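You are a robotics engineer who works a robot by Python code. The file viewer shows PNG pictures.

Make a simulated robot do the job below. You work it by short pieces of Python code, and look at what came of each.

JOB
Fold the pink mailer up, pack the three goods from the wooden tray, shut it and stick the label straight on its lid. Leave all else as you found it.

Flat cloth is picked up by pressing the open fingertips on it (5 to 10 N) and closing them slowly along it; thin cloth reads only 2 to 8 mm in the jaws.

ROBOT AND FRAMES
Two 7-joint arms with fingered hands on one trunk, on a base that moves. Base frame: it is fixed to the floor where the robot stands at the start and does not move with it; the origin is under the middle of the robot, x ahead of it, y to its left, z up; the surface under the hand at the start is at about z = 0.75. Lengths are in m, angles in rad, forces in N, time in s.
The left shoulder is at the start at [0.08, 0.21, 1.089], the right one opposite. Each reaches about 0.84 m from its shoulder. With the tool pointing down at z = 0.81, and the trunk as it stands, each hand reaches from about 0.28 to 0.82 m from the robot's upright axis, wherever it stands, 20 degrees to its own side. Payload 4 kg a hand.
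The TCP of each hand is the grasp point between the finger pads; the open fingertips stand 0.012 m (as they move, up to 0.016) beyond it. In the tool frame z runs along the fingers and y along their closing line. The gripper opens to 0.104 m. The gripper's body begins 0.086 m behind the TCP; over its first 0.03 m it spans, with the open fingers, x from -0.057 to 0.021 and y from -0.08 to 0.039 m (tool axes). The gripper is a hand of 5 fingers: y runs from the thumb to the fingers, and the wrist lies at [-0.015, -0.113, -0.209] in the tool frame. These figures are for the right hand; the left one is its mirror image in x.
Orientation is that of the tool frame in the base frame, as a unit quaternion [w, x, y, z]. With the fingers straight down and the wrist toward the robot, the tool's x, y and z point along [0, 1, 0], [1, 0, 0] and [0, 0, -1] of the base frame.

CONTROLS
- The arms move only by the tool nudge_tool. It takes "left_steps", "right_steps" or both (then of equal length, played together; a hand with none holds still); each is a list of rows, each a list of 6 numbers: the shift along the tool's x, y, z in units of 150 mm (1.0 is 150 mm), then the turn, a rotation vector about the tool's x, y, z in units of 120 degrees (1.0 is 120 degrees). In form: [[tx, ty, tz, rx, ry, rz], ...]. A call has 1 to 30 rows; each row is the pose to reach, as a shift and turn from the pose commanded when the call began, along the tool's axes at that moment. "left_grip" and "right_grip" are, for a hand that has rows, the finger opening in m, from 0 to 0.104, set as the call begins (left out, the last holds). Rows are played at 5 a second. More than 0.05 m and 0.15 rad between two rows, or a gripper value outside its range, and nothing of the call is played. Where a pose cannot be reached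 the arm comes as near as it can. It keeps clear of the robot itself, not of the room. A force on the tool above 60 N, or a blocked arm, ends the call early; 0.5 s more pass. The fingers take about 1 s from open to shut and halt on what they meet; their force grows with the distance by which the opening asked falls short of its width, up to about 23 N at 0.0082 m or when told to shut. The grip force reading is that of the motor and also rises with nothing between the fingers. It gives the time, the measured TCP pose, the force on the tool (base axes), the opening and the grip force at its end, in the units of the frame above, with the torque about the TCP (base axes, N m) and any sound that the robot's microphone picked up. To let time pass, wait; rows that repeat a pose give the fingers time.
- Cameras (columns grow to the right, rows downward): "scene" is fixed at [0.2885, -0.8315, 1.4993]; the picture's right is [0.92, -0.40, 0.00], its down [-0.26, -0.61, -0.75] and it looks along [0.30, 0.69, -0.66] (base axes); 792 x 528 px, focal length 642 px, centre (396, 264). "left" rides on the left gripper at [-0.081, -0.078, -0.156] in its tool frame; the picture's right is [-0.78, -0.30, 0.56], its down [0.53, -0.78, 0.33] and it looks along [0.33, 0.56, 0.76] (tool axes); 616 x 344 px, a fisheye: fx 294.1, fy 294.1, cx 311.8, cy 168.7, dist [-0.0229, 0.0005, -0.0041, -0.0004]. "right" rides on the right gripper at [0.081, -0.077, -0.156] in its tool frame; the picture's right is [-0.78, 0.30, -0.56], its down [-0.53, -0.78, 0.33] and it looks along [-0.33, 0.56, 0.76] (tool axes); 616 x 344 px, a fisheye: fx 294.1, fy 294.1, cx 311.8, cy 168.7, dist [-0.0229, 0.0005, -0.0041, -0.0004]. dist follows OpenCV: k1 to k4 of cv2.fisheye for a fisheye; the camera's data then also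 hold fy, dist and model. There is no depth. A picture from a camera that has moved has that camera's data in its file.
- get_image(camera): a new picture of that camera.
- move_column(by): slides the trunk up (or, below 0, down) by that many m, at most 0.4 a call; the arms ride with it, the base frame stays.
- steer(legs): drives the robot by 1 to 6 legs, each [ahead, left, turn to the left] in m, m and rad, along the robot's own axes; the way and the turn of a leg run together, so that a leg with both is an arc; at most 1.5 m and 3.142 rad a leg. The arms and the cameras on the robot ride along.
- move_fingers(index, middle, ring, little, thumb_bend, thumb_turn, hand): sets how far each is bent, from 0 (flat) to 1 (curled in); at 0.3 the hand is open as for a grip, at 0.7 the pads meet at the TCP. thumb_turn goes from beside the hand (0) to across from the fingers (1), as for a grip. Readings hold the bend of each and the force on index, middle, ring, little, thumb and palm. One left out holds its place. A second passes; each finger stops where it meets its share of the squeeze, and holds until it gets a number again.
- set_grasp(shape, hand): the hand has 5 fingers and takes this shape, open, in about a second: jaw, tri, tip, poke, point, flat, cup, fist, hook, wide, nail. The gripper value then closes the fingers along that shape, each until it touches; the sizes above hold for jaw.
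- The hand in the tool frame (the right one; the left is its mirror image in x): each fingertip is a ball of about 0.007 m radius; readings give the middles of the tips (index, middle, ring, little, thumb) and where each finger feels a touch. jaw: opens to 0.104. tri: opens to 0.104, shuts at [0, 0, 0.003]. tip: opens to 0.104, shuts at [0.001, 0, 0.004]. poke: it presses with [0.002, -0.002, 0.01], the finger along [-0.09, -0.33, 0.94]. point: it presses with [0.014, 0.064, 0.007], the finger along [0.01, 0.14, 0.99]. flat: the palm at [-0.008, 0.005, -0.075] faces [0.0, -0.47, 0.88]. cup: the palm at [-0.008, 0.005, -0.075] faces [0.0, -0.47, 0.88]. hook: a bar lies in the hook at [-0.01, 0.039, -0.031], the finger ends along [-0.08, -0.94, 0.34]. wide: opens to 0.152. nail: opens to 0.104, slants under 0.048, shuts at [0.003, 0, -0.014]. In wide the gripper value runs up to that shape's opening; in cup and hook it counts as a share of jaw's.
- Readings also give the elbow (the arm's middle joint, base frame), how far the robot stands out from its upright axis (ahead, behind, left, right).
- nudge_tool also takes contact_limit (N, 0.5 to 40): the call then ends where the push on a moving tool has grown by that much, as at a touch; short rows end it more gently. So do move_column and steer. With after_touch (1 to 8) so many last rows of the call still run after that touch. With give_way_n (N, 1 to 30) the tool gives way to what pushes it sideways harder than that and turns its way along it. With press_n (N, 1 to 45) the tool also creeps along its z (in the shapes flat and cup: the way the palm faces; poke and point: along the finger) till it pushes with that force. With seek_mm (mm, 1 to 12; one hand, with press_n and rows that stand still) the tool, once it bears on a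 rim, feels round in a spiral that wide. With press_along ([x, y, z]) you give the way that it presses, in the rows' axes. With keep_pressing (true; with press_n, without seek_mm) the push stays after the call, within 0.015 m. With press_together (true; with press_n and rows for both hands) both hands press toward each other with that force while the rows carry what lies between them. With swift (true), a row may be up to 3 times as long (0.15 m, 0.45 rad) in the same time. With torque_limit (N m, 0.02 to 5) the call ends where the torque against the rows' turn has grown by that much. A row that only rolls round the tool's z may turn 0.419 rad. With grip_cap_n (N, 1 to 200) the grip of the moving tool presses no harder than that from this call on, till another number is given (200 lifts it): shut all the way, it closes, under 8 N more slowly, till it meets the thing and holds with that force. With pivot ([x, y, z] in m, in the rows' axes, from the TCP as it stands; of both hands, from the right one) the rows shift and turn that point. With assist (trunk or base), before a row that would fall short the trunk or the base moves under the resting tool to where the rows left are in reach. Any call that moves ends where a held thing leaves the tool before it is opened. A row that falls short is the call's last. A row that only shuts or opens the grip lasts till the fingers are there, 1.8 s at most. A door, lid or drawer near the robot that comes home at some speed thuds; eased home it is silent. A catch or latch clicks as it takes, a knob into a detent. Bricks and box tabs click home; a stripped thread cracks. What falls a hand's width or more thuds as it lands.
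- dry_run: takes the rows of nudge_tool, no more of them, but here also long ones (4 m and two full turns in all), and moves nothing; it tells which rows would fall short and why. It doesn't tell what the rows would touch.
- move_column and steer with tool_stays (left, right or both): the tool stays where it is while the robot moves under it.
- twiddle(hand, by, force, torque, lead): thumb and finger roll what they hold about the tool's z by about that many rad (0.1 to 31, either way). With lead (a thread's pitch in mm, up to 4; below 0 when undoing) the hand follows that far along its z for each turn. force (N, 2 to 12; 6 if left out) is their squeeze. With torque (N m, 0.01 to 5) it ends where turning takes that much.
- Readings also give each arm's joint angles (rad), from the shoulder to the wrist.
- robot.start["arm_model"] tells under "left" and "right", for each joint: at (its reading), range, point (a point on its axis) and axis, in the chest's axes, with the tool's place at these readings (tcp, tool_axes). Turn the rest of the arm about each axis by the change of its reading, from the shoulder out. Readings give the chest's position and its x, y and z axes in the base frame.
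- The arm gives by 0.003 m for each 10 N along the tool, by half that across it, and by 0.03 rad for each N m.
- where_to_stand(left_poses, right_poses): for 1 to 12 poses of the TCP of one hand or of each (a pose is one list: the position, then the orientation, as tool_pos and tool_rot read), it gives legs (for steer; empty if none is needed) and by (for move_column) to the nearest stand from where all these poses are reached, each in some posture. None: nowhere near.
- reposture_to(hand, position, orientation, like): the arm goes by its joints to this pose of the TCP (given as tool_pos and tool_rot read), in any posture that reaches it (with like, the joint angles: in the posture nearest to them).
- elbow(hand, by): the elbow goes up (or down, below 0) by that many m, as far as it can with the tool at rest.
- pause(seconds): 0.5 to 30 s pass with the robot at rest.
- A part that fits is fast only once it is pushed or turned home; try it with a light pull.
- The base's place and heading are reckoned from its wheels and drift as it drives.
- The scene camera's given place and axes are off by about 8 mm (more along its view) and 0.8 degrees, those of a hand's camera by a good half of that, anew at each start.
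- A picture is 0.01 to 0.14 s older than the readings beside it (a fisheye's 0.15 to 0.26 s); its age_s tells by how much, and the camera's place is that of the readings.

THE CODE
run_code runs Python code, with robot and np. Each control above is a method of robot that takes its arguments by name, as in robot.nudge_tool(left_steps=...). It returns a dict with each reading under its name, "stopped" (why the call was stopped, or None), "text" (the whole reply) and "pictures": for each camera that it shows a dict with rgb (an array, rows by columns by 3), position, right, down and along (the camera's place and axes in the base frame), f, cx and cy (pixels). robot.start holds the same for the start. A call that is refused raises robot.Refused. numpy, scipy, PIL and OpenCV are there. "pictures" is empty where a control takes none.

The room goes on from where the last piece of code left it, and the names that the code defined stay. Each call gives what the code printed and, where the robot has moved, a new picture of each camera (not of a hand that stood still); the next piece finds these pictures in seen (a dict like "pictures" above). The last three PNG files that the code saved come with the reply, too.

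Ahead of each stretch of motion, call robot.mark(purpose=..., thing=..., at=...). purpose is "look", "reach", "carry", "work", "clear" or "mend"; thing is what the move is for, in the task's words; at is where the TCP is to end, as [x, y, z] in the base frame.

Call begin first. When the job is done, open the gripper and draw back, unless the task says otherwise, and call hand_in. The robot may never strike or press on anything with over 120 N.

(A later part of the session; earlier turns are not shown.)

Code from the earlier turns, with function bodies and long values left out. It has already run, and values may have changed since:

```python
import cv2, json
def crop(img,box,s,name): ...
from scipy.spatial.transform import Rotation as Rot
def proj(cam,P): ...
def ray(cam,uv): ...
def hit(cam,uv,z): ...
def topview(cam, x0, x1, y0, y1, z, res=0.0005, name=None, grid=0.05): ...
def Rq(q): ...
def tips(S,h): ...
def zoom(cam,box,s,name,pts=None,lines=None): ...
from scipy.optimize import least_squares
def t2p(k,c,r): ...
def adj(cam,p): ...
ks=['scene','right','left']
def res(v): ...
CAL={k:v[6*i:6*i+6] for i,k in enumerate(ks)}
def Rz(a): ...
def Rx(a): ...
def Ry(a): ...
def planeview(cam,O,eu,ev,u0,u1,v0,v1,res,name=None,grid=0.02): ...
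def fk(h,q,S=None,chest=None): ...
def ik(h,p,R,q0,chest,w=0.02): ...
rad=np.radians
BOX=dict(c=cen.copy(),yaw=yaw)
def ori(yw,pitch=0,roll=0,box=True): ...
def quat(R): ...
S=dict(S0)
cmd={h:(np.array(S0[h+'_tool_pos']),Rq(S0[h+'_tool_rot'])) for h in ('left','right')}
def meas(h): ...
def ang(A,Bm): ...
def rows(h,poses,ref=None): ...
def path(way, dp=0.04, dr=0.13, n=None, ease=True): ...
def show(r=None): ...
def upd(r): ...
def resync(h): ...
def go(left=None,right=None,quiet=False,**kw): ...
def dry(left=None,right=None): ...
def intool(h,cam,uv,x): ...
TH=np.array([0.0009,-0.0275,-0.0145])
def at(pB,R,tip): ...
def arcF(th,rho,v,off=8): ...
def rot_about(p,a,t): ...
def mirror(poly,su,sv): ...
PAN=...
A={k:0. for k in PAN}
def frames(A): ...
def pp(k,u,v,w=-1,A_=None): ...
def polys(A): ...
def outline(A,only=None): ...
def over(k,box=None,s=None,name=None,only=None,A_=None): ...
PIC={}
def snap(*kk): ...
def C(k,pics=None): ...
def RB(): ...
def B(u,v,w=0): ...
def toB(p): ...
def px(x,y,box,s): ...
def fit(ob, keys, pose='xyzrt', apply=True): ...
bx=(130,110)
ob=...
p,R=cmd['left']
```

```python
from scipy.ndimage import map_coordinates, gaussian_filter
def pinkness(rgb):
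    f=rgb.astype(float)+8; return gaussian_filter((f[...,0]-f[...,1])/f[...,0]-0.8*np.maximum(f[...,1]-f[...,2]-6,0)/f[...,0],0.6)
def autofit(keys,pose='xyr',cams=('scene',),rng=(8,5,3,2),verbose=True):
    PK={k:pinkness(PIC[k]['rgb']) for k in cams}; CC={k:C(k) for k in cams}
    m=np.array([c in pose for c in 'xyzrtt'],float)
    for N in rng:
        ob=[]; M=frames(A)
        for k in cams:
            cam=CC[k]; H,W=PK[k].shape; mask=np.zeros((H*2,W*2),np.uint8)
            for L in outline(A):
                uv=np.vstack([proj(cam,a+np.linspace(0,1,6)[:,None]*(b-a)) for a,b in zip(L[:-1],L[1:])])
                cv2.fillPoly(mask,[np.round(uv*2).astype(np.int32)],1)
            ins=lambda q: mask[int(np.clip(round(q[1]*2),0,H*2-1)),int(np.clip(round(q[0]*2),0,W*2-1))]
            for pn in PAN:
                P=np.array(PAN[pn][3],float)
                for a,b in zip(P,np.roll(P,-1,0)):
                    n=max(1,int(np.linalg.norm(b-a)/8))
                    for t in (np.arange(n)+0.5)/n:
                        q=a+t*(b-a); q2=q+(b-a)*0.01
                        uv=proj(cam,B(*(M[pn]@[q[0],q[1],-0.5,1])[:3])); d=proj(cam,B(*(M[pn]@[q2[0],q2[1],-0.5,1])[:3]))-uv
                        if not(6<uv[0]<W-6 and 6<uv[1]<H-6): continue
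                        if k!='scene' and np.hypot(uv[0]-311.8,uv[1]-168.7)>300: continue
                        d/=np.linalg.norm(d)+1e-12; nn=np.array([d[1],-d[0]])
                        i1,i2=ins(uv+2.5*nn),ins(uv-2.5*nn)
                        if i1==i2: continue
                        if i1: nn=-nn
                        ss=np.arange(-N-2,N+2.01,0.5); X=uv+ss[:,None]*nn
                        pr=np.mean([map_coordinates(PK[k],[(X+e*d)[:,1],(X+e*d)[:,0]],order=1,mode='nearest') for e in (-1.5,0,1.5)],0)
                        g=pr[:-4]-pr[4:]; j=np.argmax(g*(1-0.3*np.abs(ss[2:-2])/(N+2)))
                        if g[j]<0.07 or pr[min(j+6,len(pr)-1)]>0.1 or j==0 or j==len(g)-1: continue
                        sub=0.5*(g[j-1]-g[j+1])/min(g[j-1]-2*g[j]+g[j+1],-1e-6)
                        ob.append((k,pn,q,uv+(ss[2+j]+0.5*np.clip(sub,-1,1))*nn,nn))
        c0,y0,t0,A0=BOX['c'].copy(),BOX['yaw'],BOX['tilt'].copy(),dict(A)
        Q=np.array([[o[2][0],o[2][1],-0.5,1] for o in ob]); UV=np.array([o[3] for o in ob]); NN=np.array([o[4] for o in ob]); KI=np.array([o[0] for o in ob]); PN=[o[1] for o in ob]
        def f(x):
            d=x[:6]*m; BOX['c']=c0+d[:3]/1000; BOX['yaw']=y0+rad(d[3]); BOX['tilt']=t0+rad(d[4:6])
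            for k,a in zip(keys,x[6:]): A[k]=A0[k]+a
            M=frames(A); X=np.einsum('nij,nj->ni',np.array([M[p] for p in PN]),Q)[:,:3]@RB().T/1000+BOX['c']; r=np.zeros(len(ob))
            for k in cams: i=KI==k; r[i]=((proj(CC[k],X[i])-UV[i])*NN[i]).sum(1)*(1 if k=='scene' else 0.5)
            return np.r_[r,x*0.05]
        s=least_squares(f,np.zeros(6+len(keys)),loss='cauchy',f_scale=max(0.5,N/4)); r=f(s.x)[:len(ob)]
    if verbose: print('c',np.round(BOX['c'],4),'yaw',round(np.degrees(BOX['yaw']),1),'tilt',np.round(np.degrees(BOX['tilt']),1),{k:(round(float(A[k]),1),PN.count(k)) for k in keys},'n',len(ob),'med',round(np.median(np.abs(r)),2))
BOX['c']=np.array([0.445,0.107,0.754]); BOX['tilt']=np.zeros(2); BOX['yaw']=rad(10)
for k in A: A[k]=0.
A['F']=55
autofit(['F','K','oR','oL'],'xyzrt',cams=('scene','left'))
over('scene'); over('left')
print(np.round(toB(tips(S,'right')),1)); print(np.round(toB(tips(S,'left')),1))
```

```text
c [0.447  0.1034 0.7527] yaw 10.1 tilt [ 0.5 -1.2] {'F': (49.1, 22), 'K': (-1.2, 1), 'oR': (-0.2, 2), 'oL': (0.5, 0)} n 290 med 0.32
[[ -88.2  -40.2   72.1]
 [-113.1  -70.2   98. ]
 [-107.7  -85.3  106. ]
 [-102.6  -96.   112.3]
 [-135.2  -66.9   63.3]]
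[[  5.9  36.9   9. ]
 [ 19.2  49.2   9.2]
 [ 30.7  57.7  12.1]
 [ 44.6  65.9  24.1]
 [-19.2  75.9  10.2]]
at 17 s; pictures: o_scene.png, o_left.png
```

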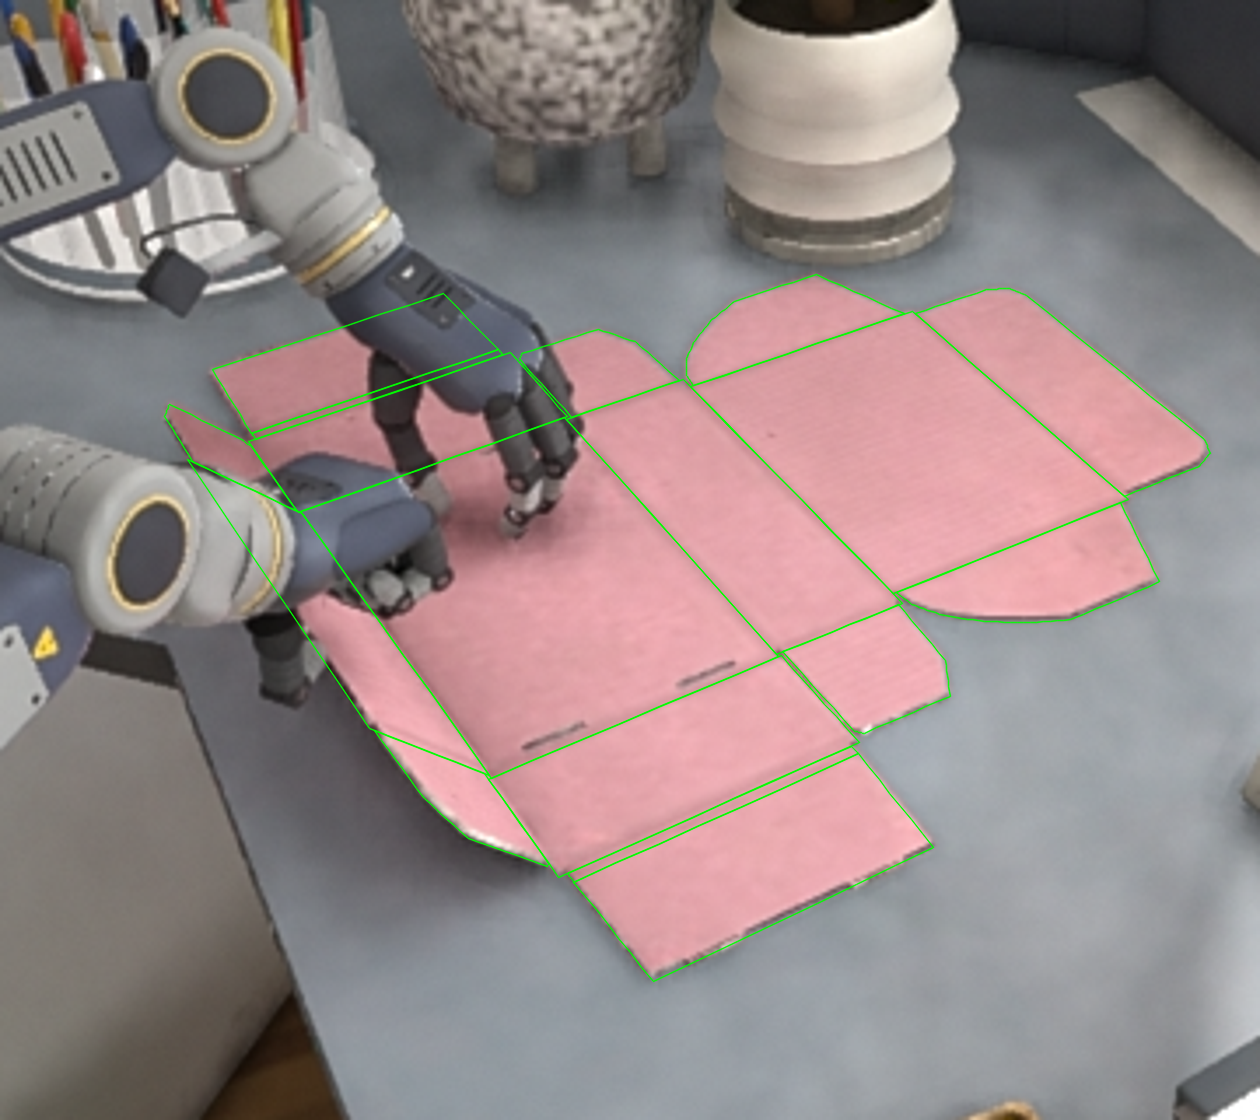

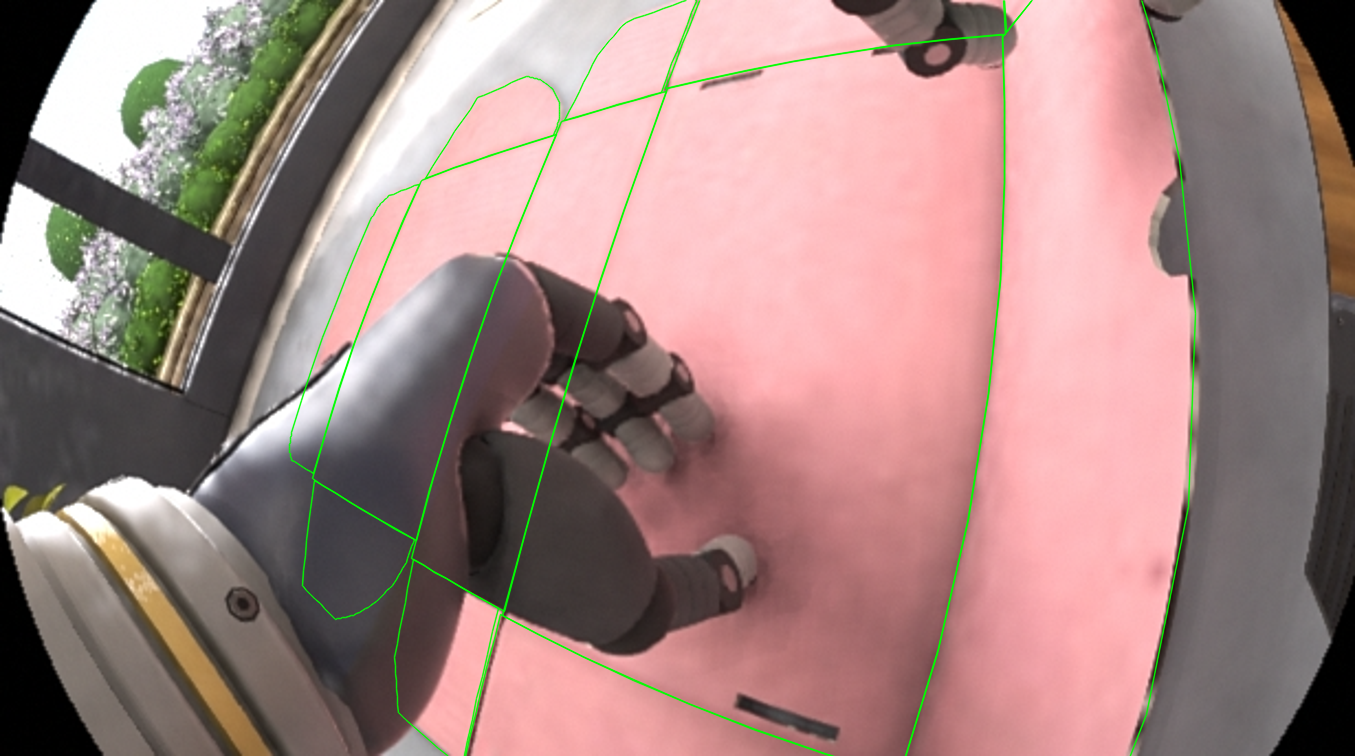

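```python
robot.mark(purpose='mend',thing='front wall of the pink mailer (set the thumb lower on it)',at=list(B(-140,-35,15)))
BOX['tilt']=np.zeros(2); BOX['c'][2]=0.7525; A['K']=A['oR']=A['oL']=0
R=cmd['right'][1]
print(np.round(toB(tips(S,'right')[4]),1))
w=[cmd['right'],at((-150,-62,46),R,TH),at((-168,-45,24),ori(40,15),TH)]
r=go(right=path(w,dp=0.015))
snap(); A['F']=30
autofit(['F'],'xyr',cams=('scene','left'),rng=(16,8,5,3,2))
over('scene'); over('left')
print(np.round(toB(tips(S,'right')),1)); print(np.round(toB(tips(S,'left')),1))
```

```text
[-136.4  -67.4   60.1]
t 19.1 stopped: None
left B [-3.6 59.1 12.4] xyz [0.4331 0.1609 0.7649] F [-1.4, -2.6, 22.0] gap 0.0268 ff [1.9, 0.1, 0.0, 0.0, 20.4, 0.0] elb [0.0667, 0.2063, 0.9196] err [-0.1  0.1 -1.4] 0.011
right B [-145.7  -25.5   18.7] xyz [0.308  0.0528 0.7712] F [-0.6, 0.5, 0.1] gap 0.0411 ff [0.0, 0.1, 0.1, 0.0, 0.0, 0.1] elb [0.0371, -0.3274, 0.9459] err [-1.6  0.4  1.6] 0.006
  > left_still pressing with: 22
  > left_touch: [[-0.0112, 0.0227, 0.0118], -, -, -, [-0.0045, -0.0256, 0.0127]]
  > right joints allow a turn about the tool's z of: [4.538, -2.269]
c [0.4465 0.1021 0.7525] yaw 10.4 tilt [0. 0.] {'F': (19.4, 19)} n 284 med 0.45
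[[-128.2   -8.6   39.7]
 [-152.1  -41.5   62.9]
 [-146.   -56.5   70.6]
 [-140.3  -67.1   76.8]
 [-169.5  -42.8   25.7]]
[[  4.6  39.3   8. ]
 [ 19.9  50.3   8.6]
 [ 31.4  58.8  11.8]
 [ 45.2  66.7  24.2]
 [-16.   77.    9.5]]
at 19 s; pictures: scene, right, left, o_scene.png, o_left.png
```

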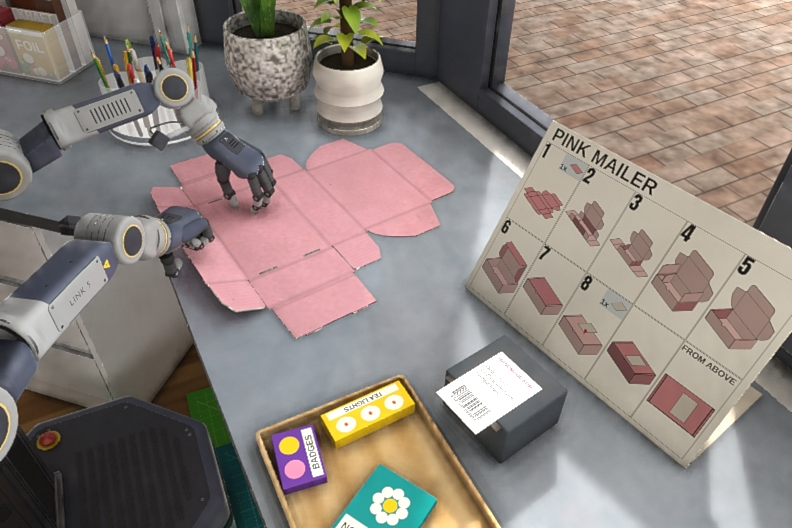

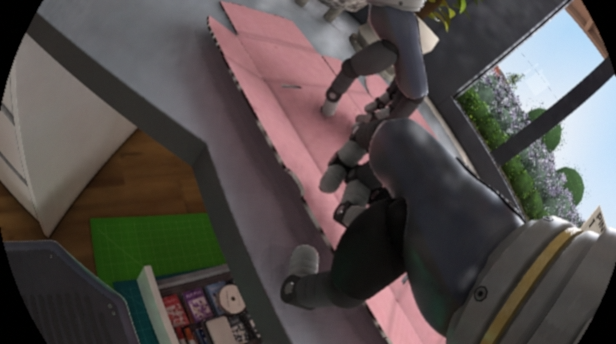

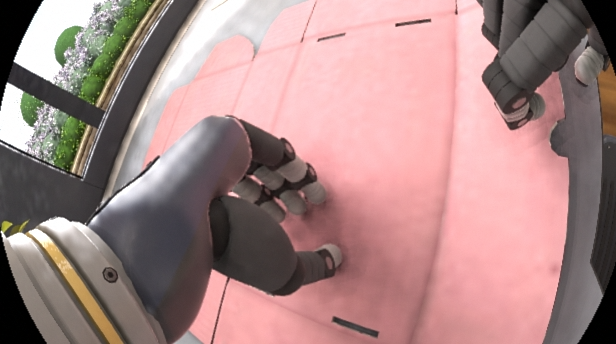

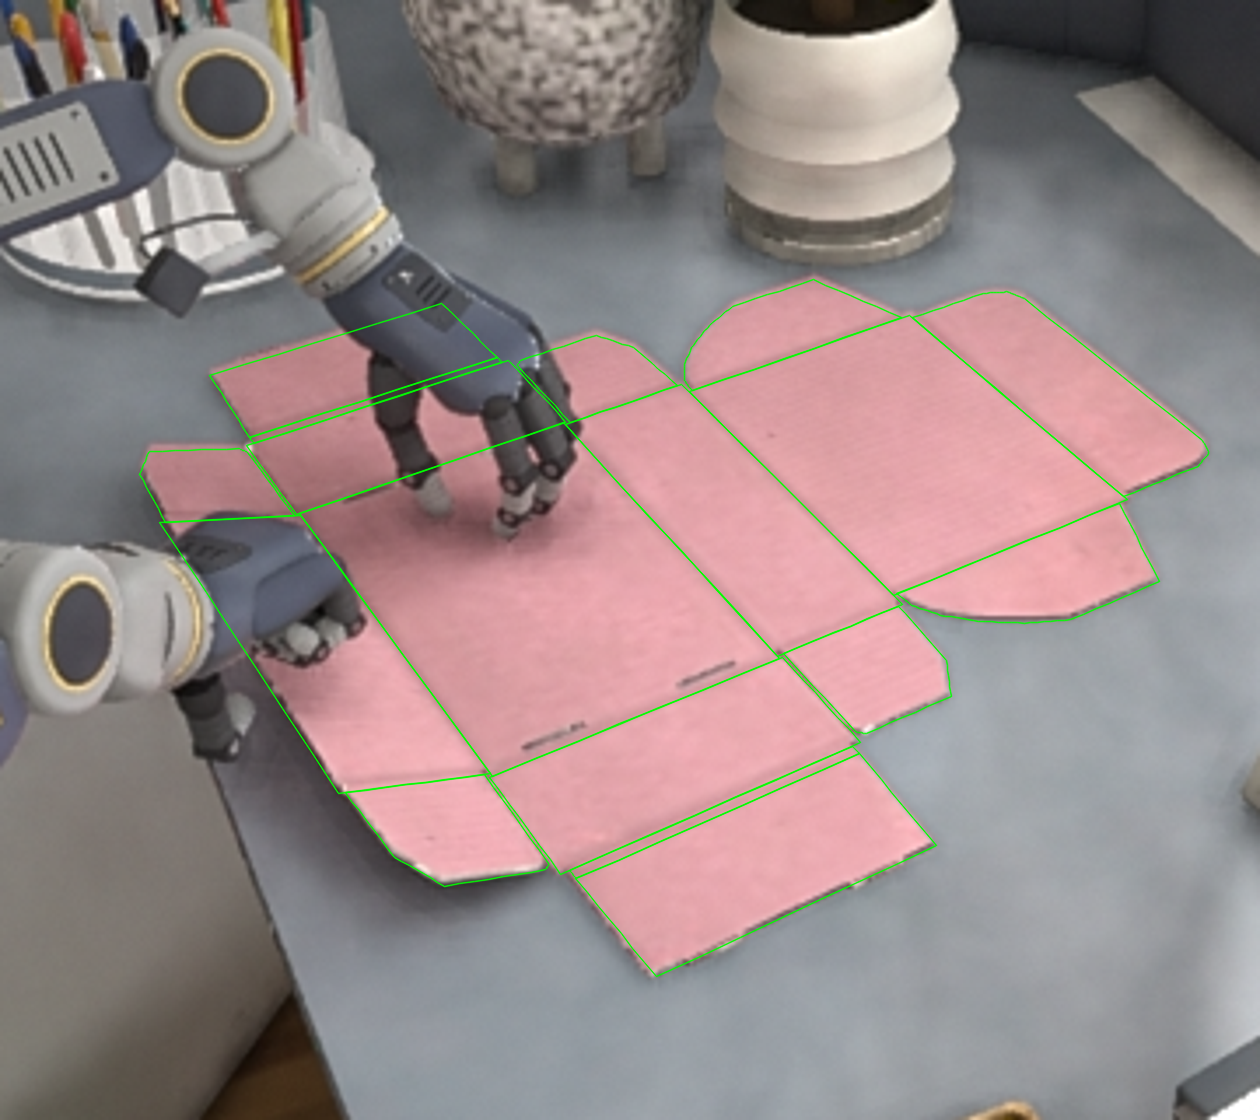

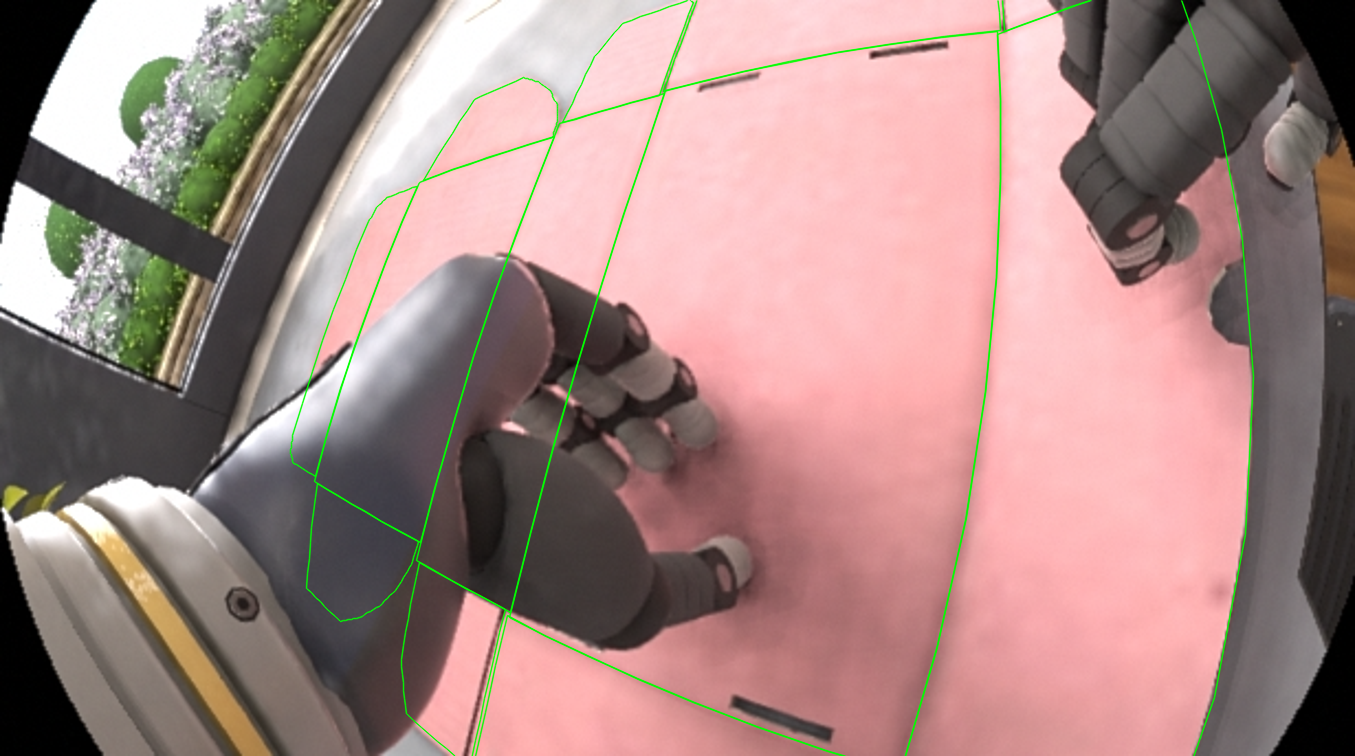

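```python
robot.mark(purpose='work',thing='front wall of the pink mailer',at=list(at(arcF(124,61,-45,9.5),ori(25,15),TH)[0]))
w=[cmd['right'],at((-160,-45,13),ori(36,15),TH),at(arcF(19,62,-45,9),ori(34,15),TH)]+[at(arcF(t,61,-45,9+t/240),ori(34-9*t/124,15),TH) for t in list(range(30,121,10))+[124]]
r=go(right=path(w,dp=0.009))
snap(); A['F']=120
autofit(['F'],'xyr',cams=('scene','left'),rng=(10,8,5,3,2))
over('scene'); over('left')
print(np.round(toB(tips(S,'right')),1)); print(np.round(toB(tips(S,'left')),1))
```

```text
t 23.4 stopped: None
left B [-0.6 60.4 12.2] xyz [0.435  0.1614 0.7647] F [1.7, -0.5, 21.7] gap 0.0315 ff [5.4, 0.0, 0.0, 0.0, 15.8, 0.0] elb [0.0638, 0.2062, 0.9191] err [ 1.8  0.6 -1.6] 0.003
right B [-24.3 -33.8  50.5] xyz [0.4288 0.0645 0.803 ] F [-2.8, -2.5, 1.6] gap 0.0415 ff [0.1, 0.1, 0.0, 0.0, 3.5, 0.0] elb [0.0663, -0.2171, 0.9181] err [ 0.8 -0.7  1.5] 0.01
  > left_still pressing with: 22
  > left_touch: [[-0.0097, 0.0233, 0.0119], -, -, -, [-0.0036, -0.026, 0.0113]]
  > right_touch: [-, -, -, -, [0.0019, -0.023, -0.008]]
  > right joints allow a turn about the tool's z of: [3.316, -3.142]
c [0.4481 0.1023 0.7525] yaw 11.2 tilt [0. 0.] {'F': (251.2, 101)} n 403 med 0.48
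[[ -6.1 -23.6  71.6]
 [-38.1 -48.9  94.7]
 [-36.2 -65.1 102.3]
 [-33.6 -76.7 108.5]
 [-56.9 -41.9  58.3]]
[[  7.6  38.6   7.7]
 [ 21.   50.2   8.6]
 [ 32.5  58.5  11.9]
 [ 46.4  66.2  24.3]
 [-15.8  79.    9.4]]
at 23 s; pictures: scene, right, left, o_scene.png, o_left.png
```

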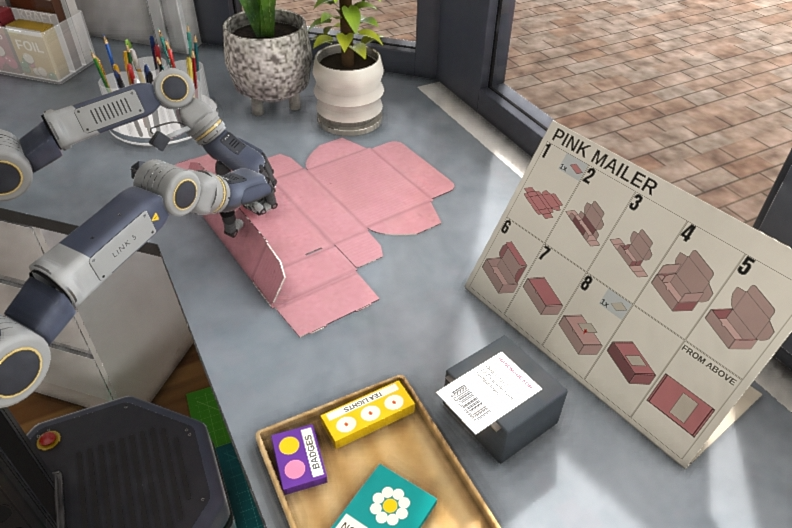

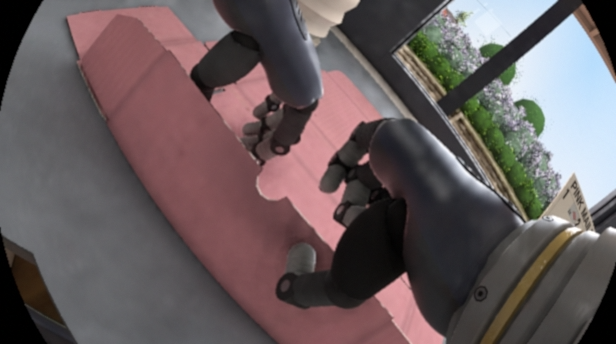

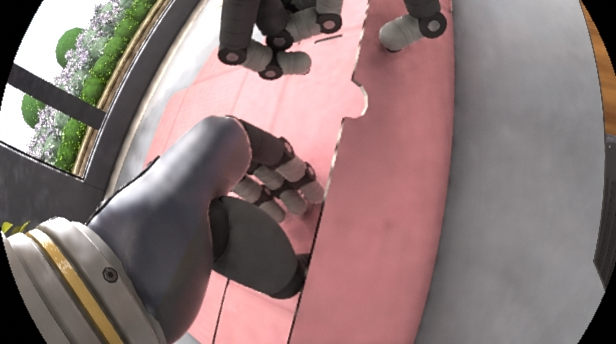

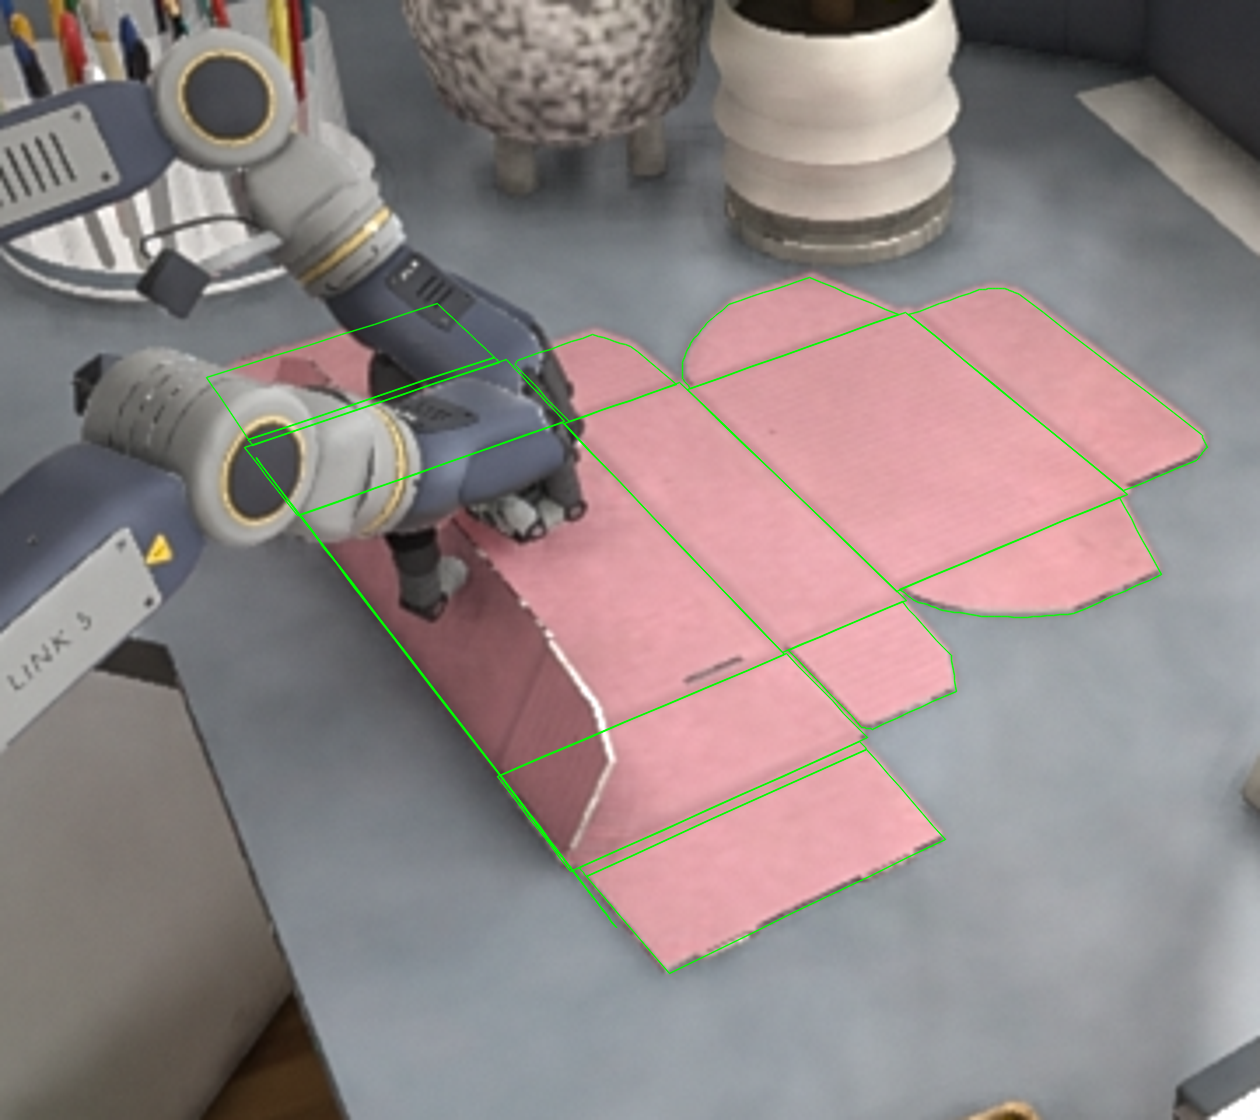

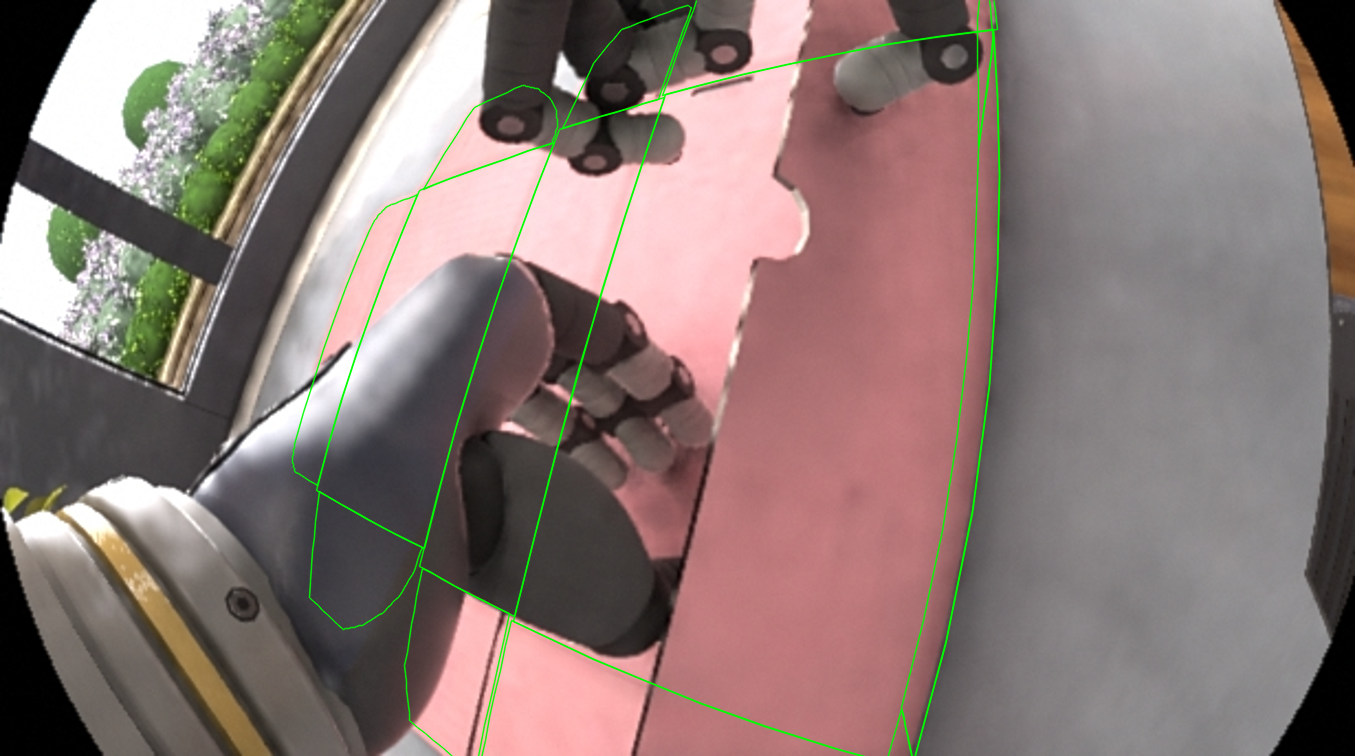

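```python
SB=(110,60)
def sc(p,q,x,y,box=SB,s=3.5): return ('scene',p,q,px(x,y,box,s))
def lc(p,q,x,y,s=2.2,box=(0,0)): return ('left',p,q,px(x,y,box,s))
def rc(p,q,x,y,s=2.2,box=(0,0)): return ('right',p,q,px(x,y,box,s))
A['F']=120
fit([sc('eFR',(-136,-195),611,762),sc('eFR',(-149,-171),597,710),lc('F',(-155,-14),776,175),lc('F',(-155,14),754,260)],['F'],pose='')
robot.mark(purpose='reach',thing='right front ear of the pink mailer',at=list(at((-104,-110,58),ori(25,15),TH)[0]))
R=cmd['right'][1]
w=[cmd['right'],at(arcF(100,61,-50,11),R,TH),at((-104,-75,58),R,TH),at((-106,-110,56),R,TH)]
r=go(right=path(w,dp=0.02))
snap(); A['F']=90
over('scene'); over('left')
```

```text
c [0.4481 0.1023 0.7525] yaw 11.2 tilt [0. 0.] {'F': np.float64(121.6)} res [2.2 2.2 5.  3.4]
t 25.2 stopped: None
left B [-1.1 61.  13. ] xyz [0.4352 0.162  0.7655] F [-0.7, -0.5, 23.5] gap 0.027 ff [0.1, 0.0, 0.0, 0.1, 23.1, 0.0] elb [0.0622, 0.207, 0.9175] err [ 2.   1.2 -0.8] 0.011
right B [-77.  -97.5  50.1] xyz [ 0.3916 -0.0083  0.8026] F [-1.4, 0.1, 0.7] gap 0.0418 ff [0.1, 0.0, 0.0, 0.0, 1.0, 0.0] elb [0.0305, -0.2981, 0.9367] err [0.8 1.1 1. ] 0.007
  > left_still pressing with: 22
  > left_touch: [-, -, -, -, [-0.0029, -0.0253, 0.0128]]
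  > right_touch: [-, -, -, -, [0.0029, -0.0221, -0.0155]]
  > right joints allow a turn about the tool's z of: [4.189, -1.92]
at 25 s; pictures: scene, right, left, o_scene.png, o_left.png
```

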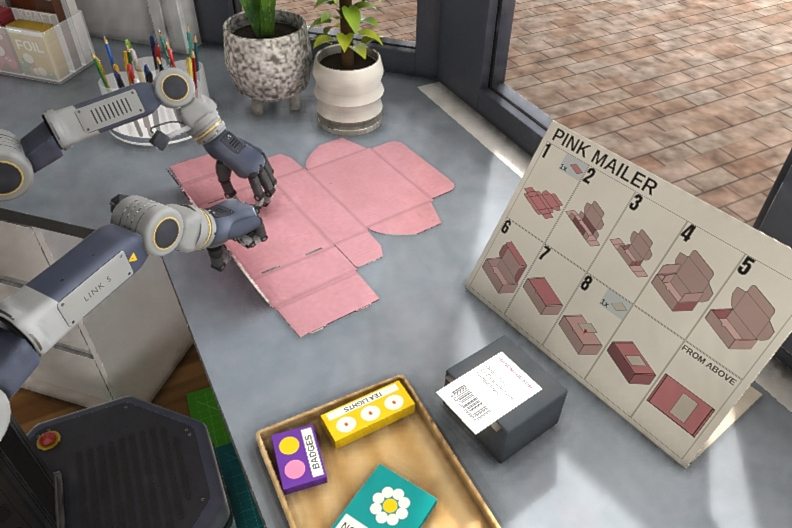

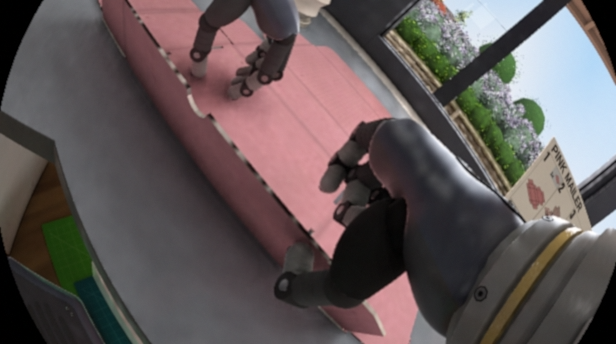

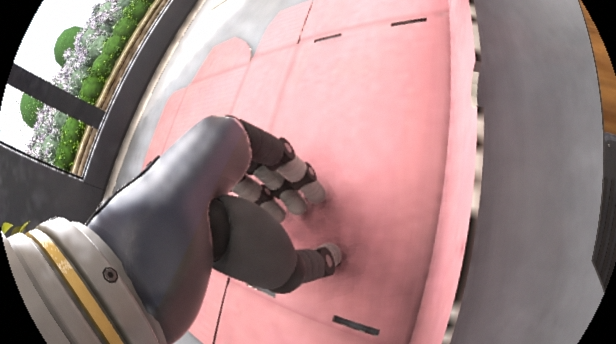

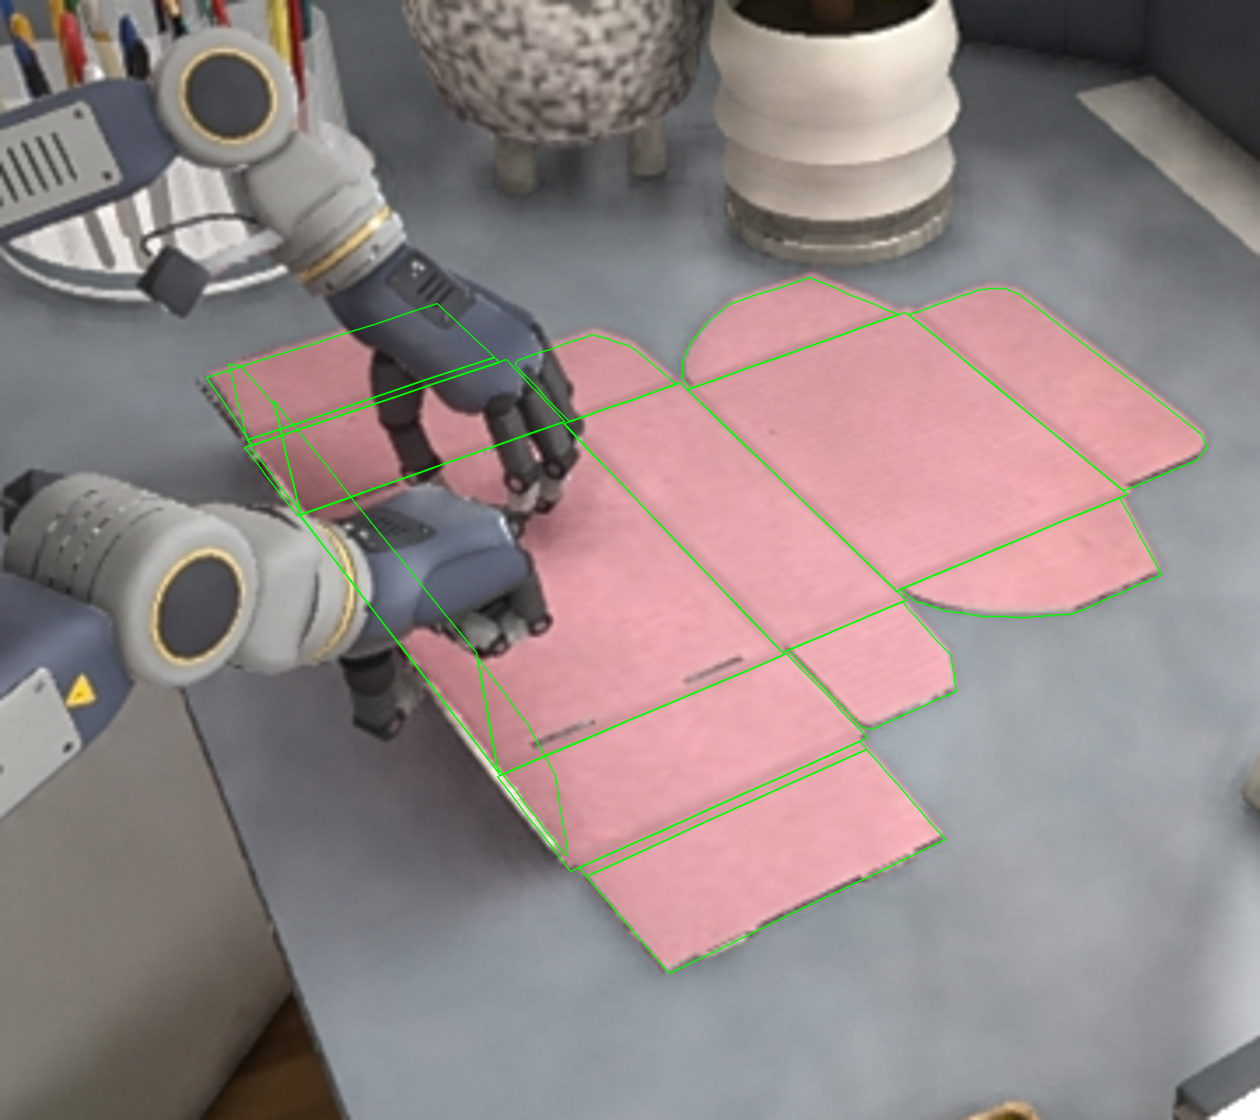

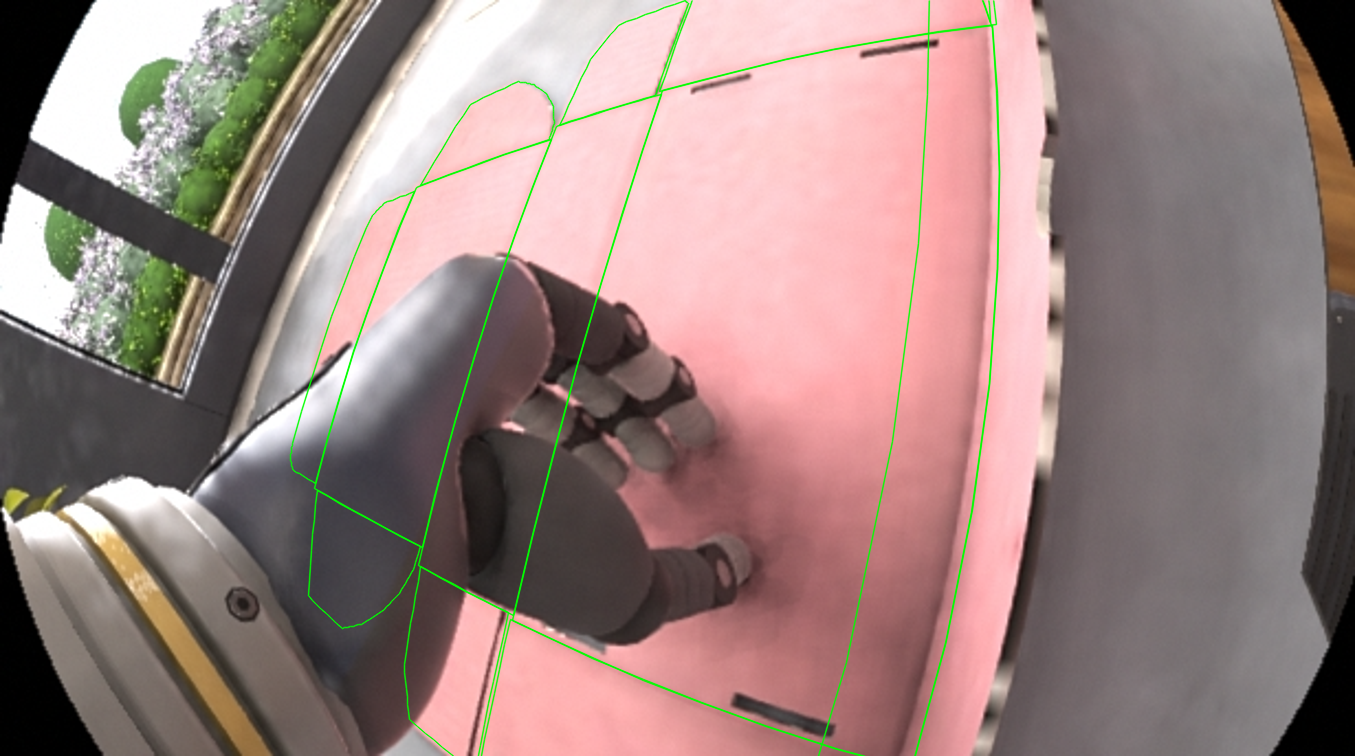

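```python
A['F']=70
fit([lc('F',(-155,-14),1048,132),lc('F',(-155,14),1056,236)],['F'],pose='')
robot.mark(purpose='reach',thing='base of the pink mailer (hold it clear of the front wall)',at=list(B(24,48,18)))
resync('left'); pL,RL=cmd['left']; R=cmd['right'][1]
wr=[cmd['right'],at((-125,-98,45),R,TH),at((-138,-85,36),ori(22,15),TH)]
wl=[cmd['left'],(pL+[0,0,0.002],RL),(B(5,58,26),ori(-60)),(B(24,48,18),ori(-88,-1.5))]
pr=path(wr,n=4); pr+= [pr[-1]]*5
pl=[cmd['left']]*2+path(wl,n=7)
r=go(pl,pr,left_grip=0.06)
snap(); A['F']=50
over('scene'); over('right')
print(np.round(toB(tips(S,'left')),1))
```

```text
c [0.4481 0.1023 0.7525] yaw 11.2 tilt [0. 0.] {'F': np.float64(70.8)} res [10.2  0.4]
t 28.2 stopped: None
left B [22.5 49.  12.4] xyz [0.4606 0.1548 0.7649] F [-1.8, 4.4, 11.2] gap 0.0592 ff [5.3, 6.3, 0.1, 0.0, 0.1, 0.0] elb [0.1561, 0.2289, 0.9273] err [-1.7  0.7 -5.6] 0.023
right B [-112.3  -73.4   28.5] xyz [0.3523 0.0084 0.781 ] F [-0.3, -0.2, 0.0] gap 0.041 ff [0.1, 0.2, 0.0, 0.0, 0.0, 0.0] elb [0.0148, -0.3094, 0.9404] err [-2.9  0.5 -0.6] 0.007
  > left_touch: [[-0.0094, 0.0397, 0.0128], [0.0077, 0.0348, 0.0119], -, -, -]
  > left joints allow a turn about the tool's z of: [2.094, -4.363]
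  > right joints allow a turn about the tool's z of: [2.094, -1.047]
[[17.5 12.   8.6]
 [35.2 13.2  8.5]
 [52.1 12.7 13.2]
 [66.7  9.7 24.1]
 [20.6 87.4  9.6]]
at 28 s; pictures: scene, right, left, o_scene.png, o_right.png
```

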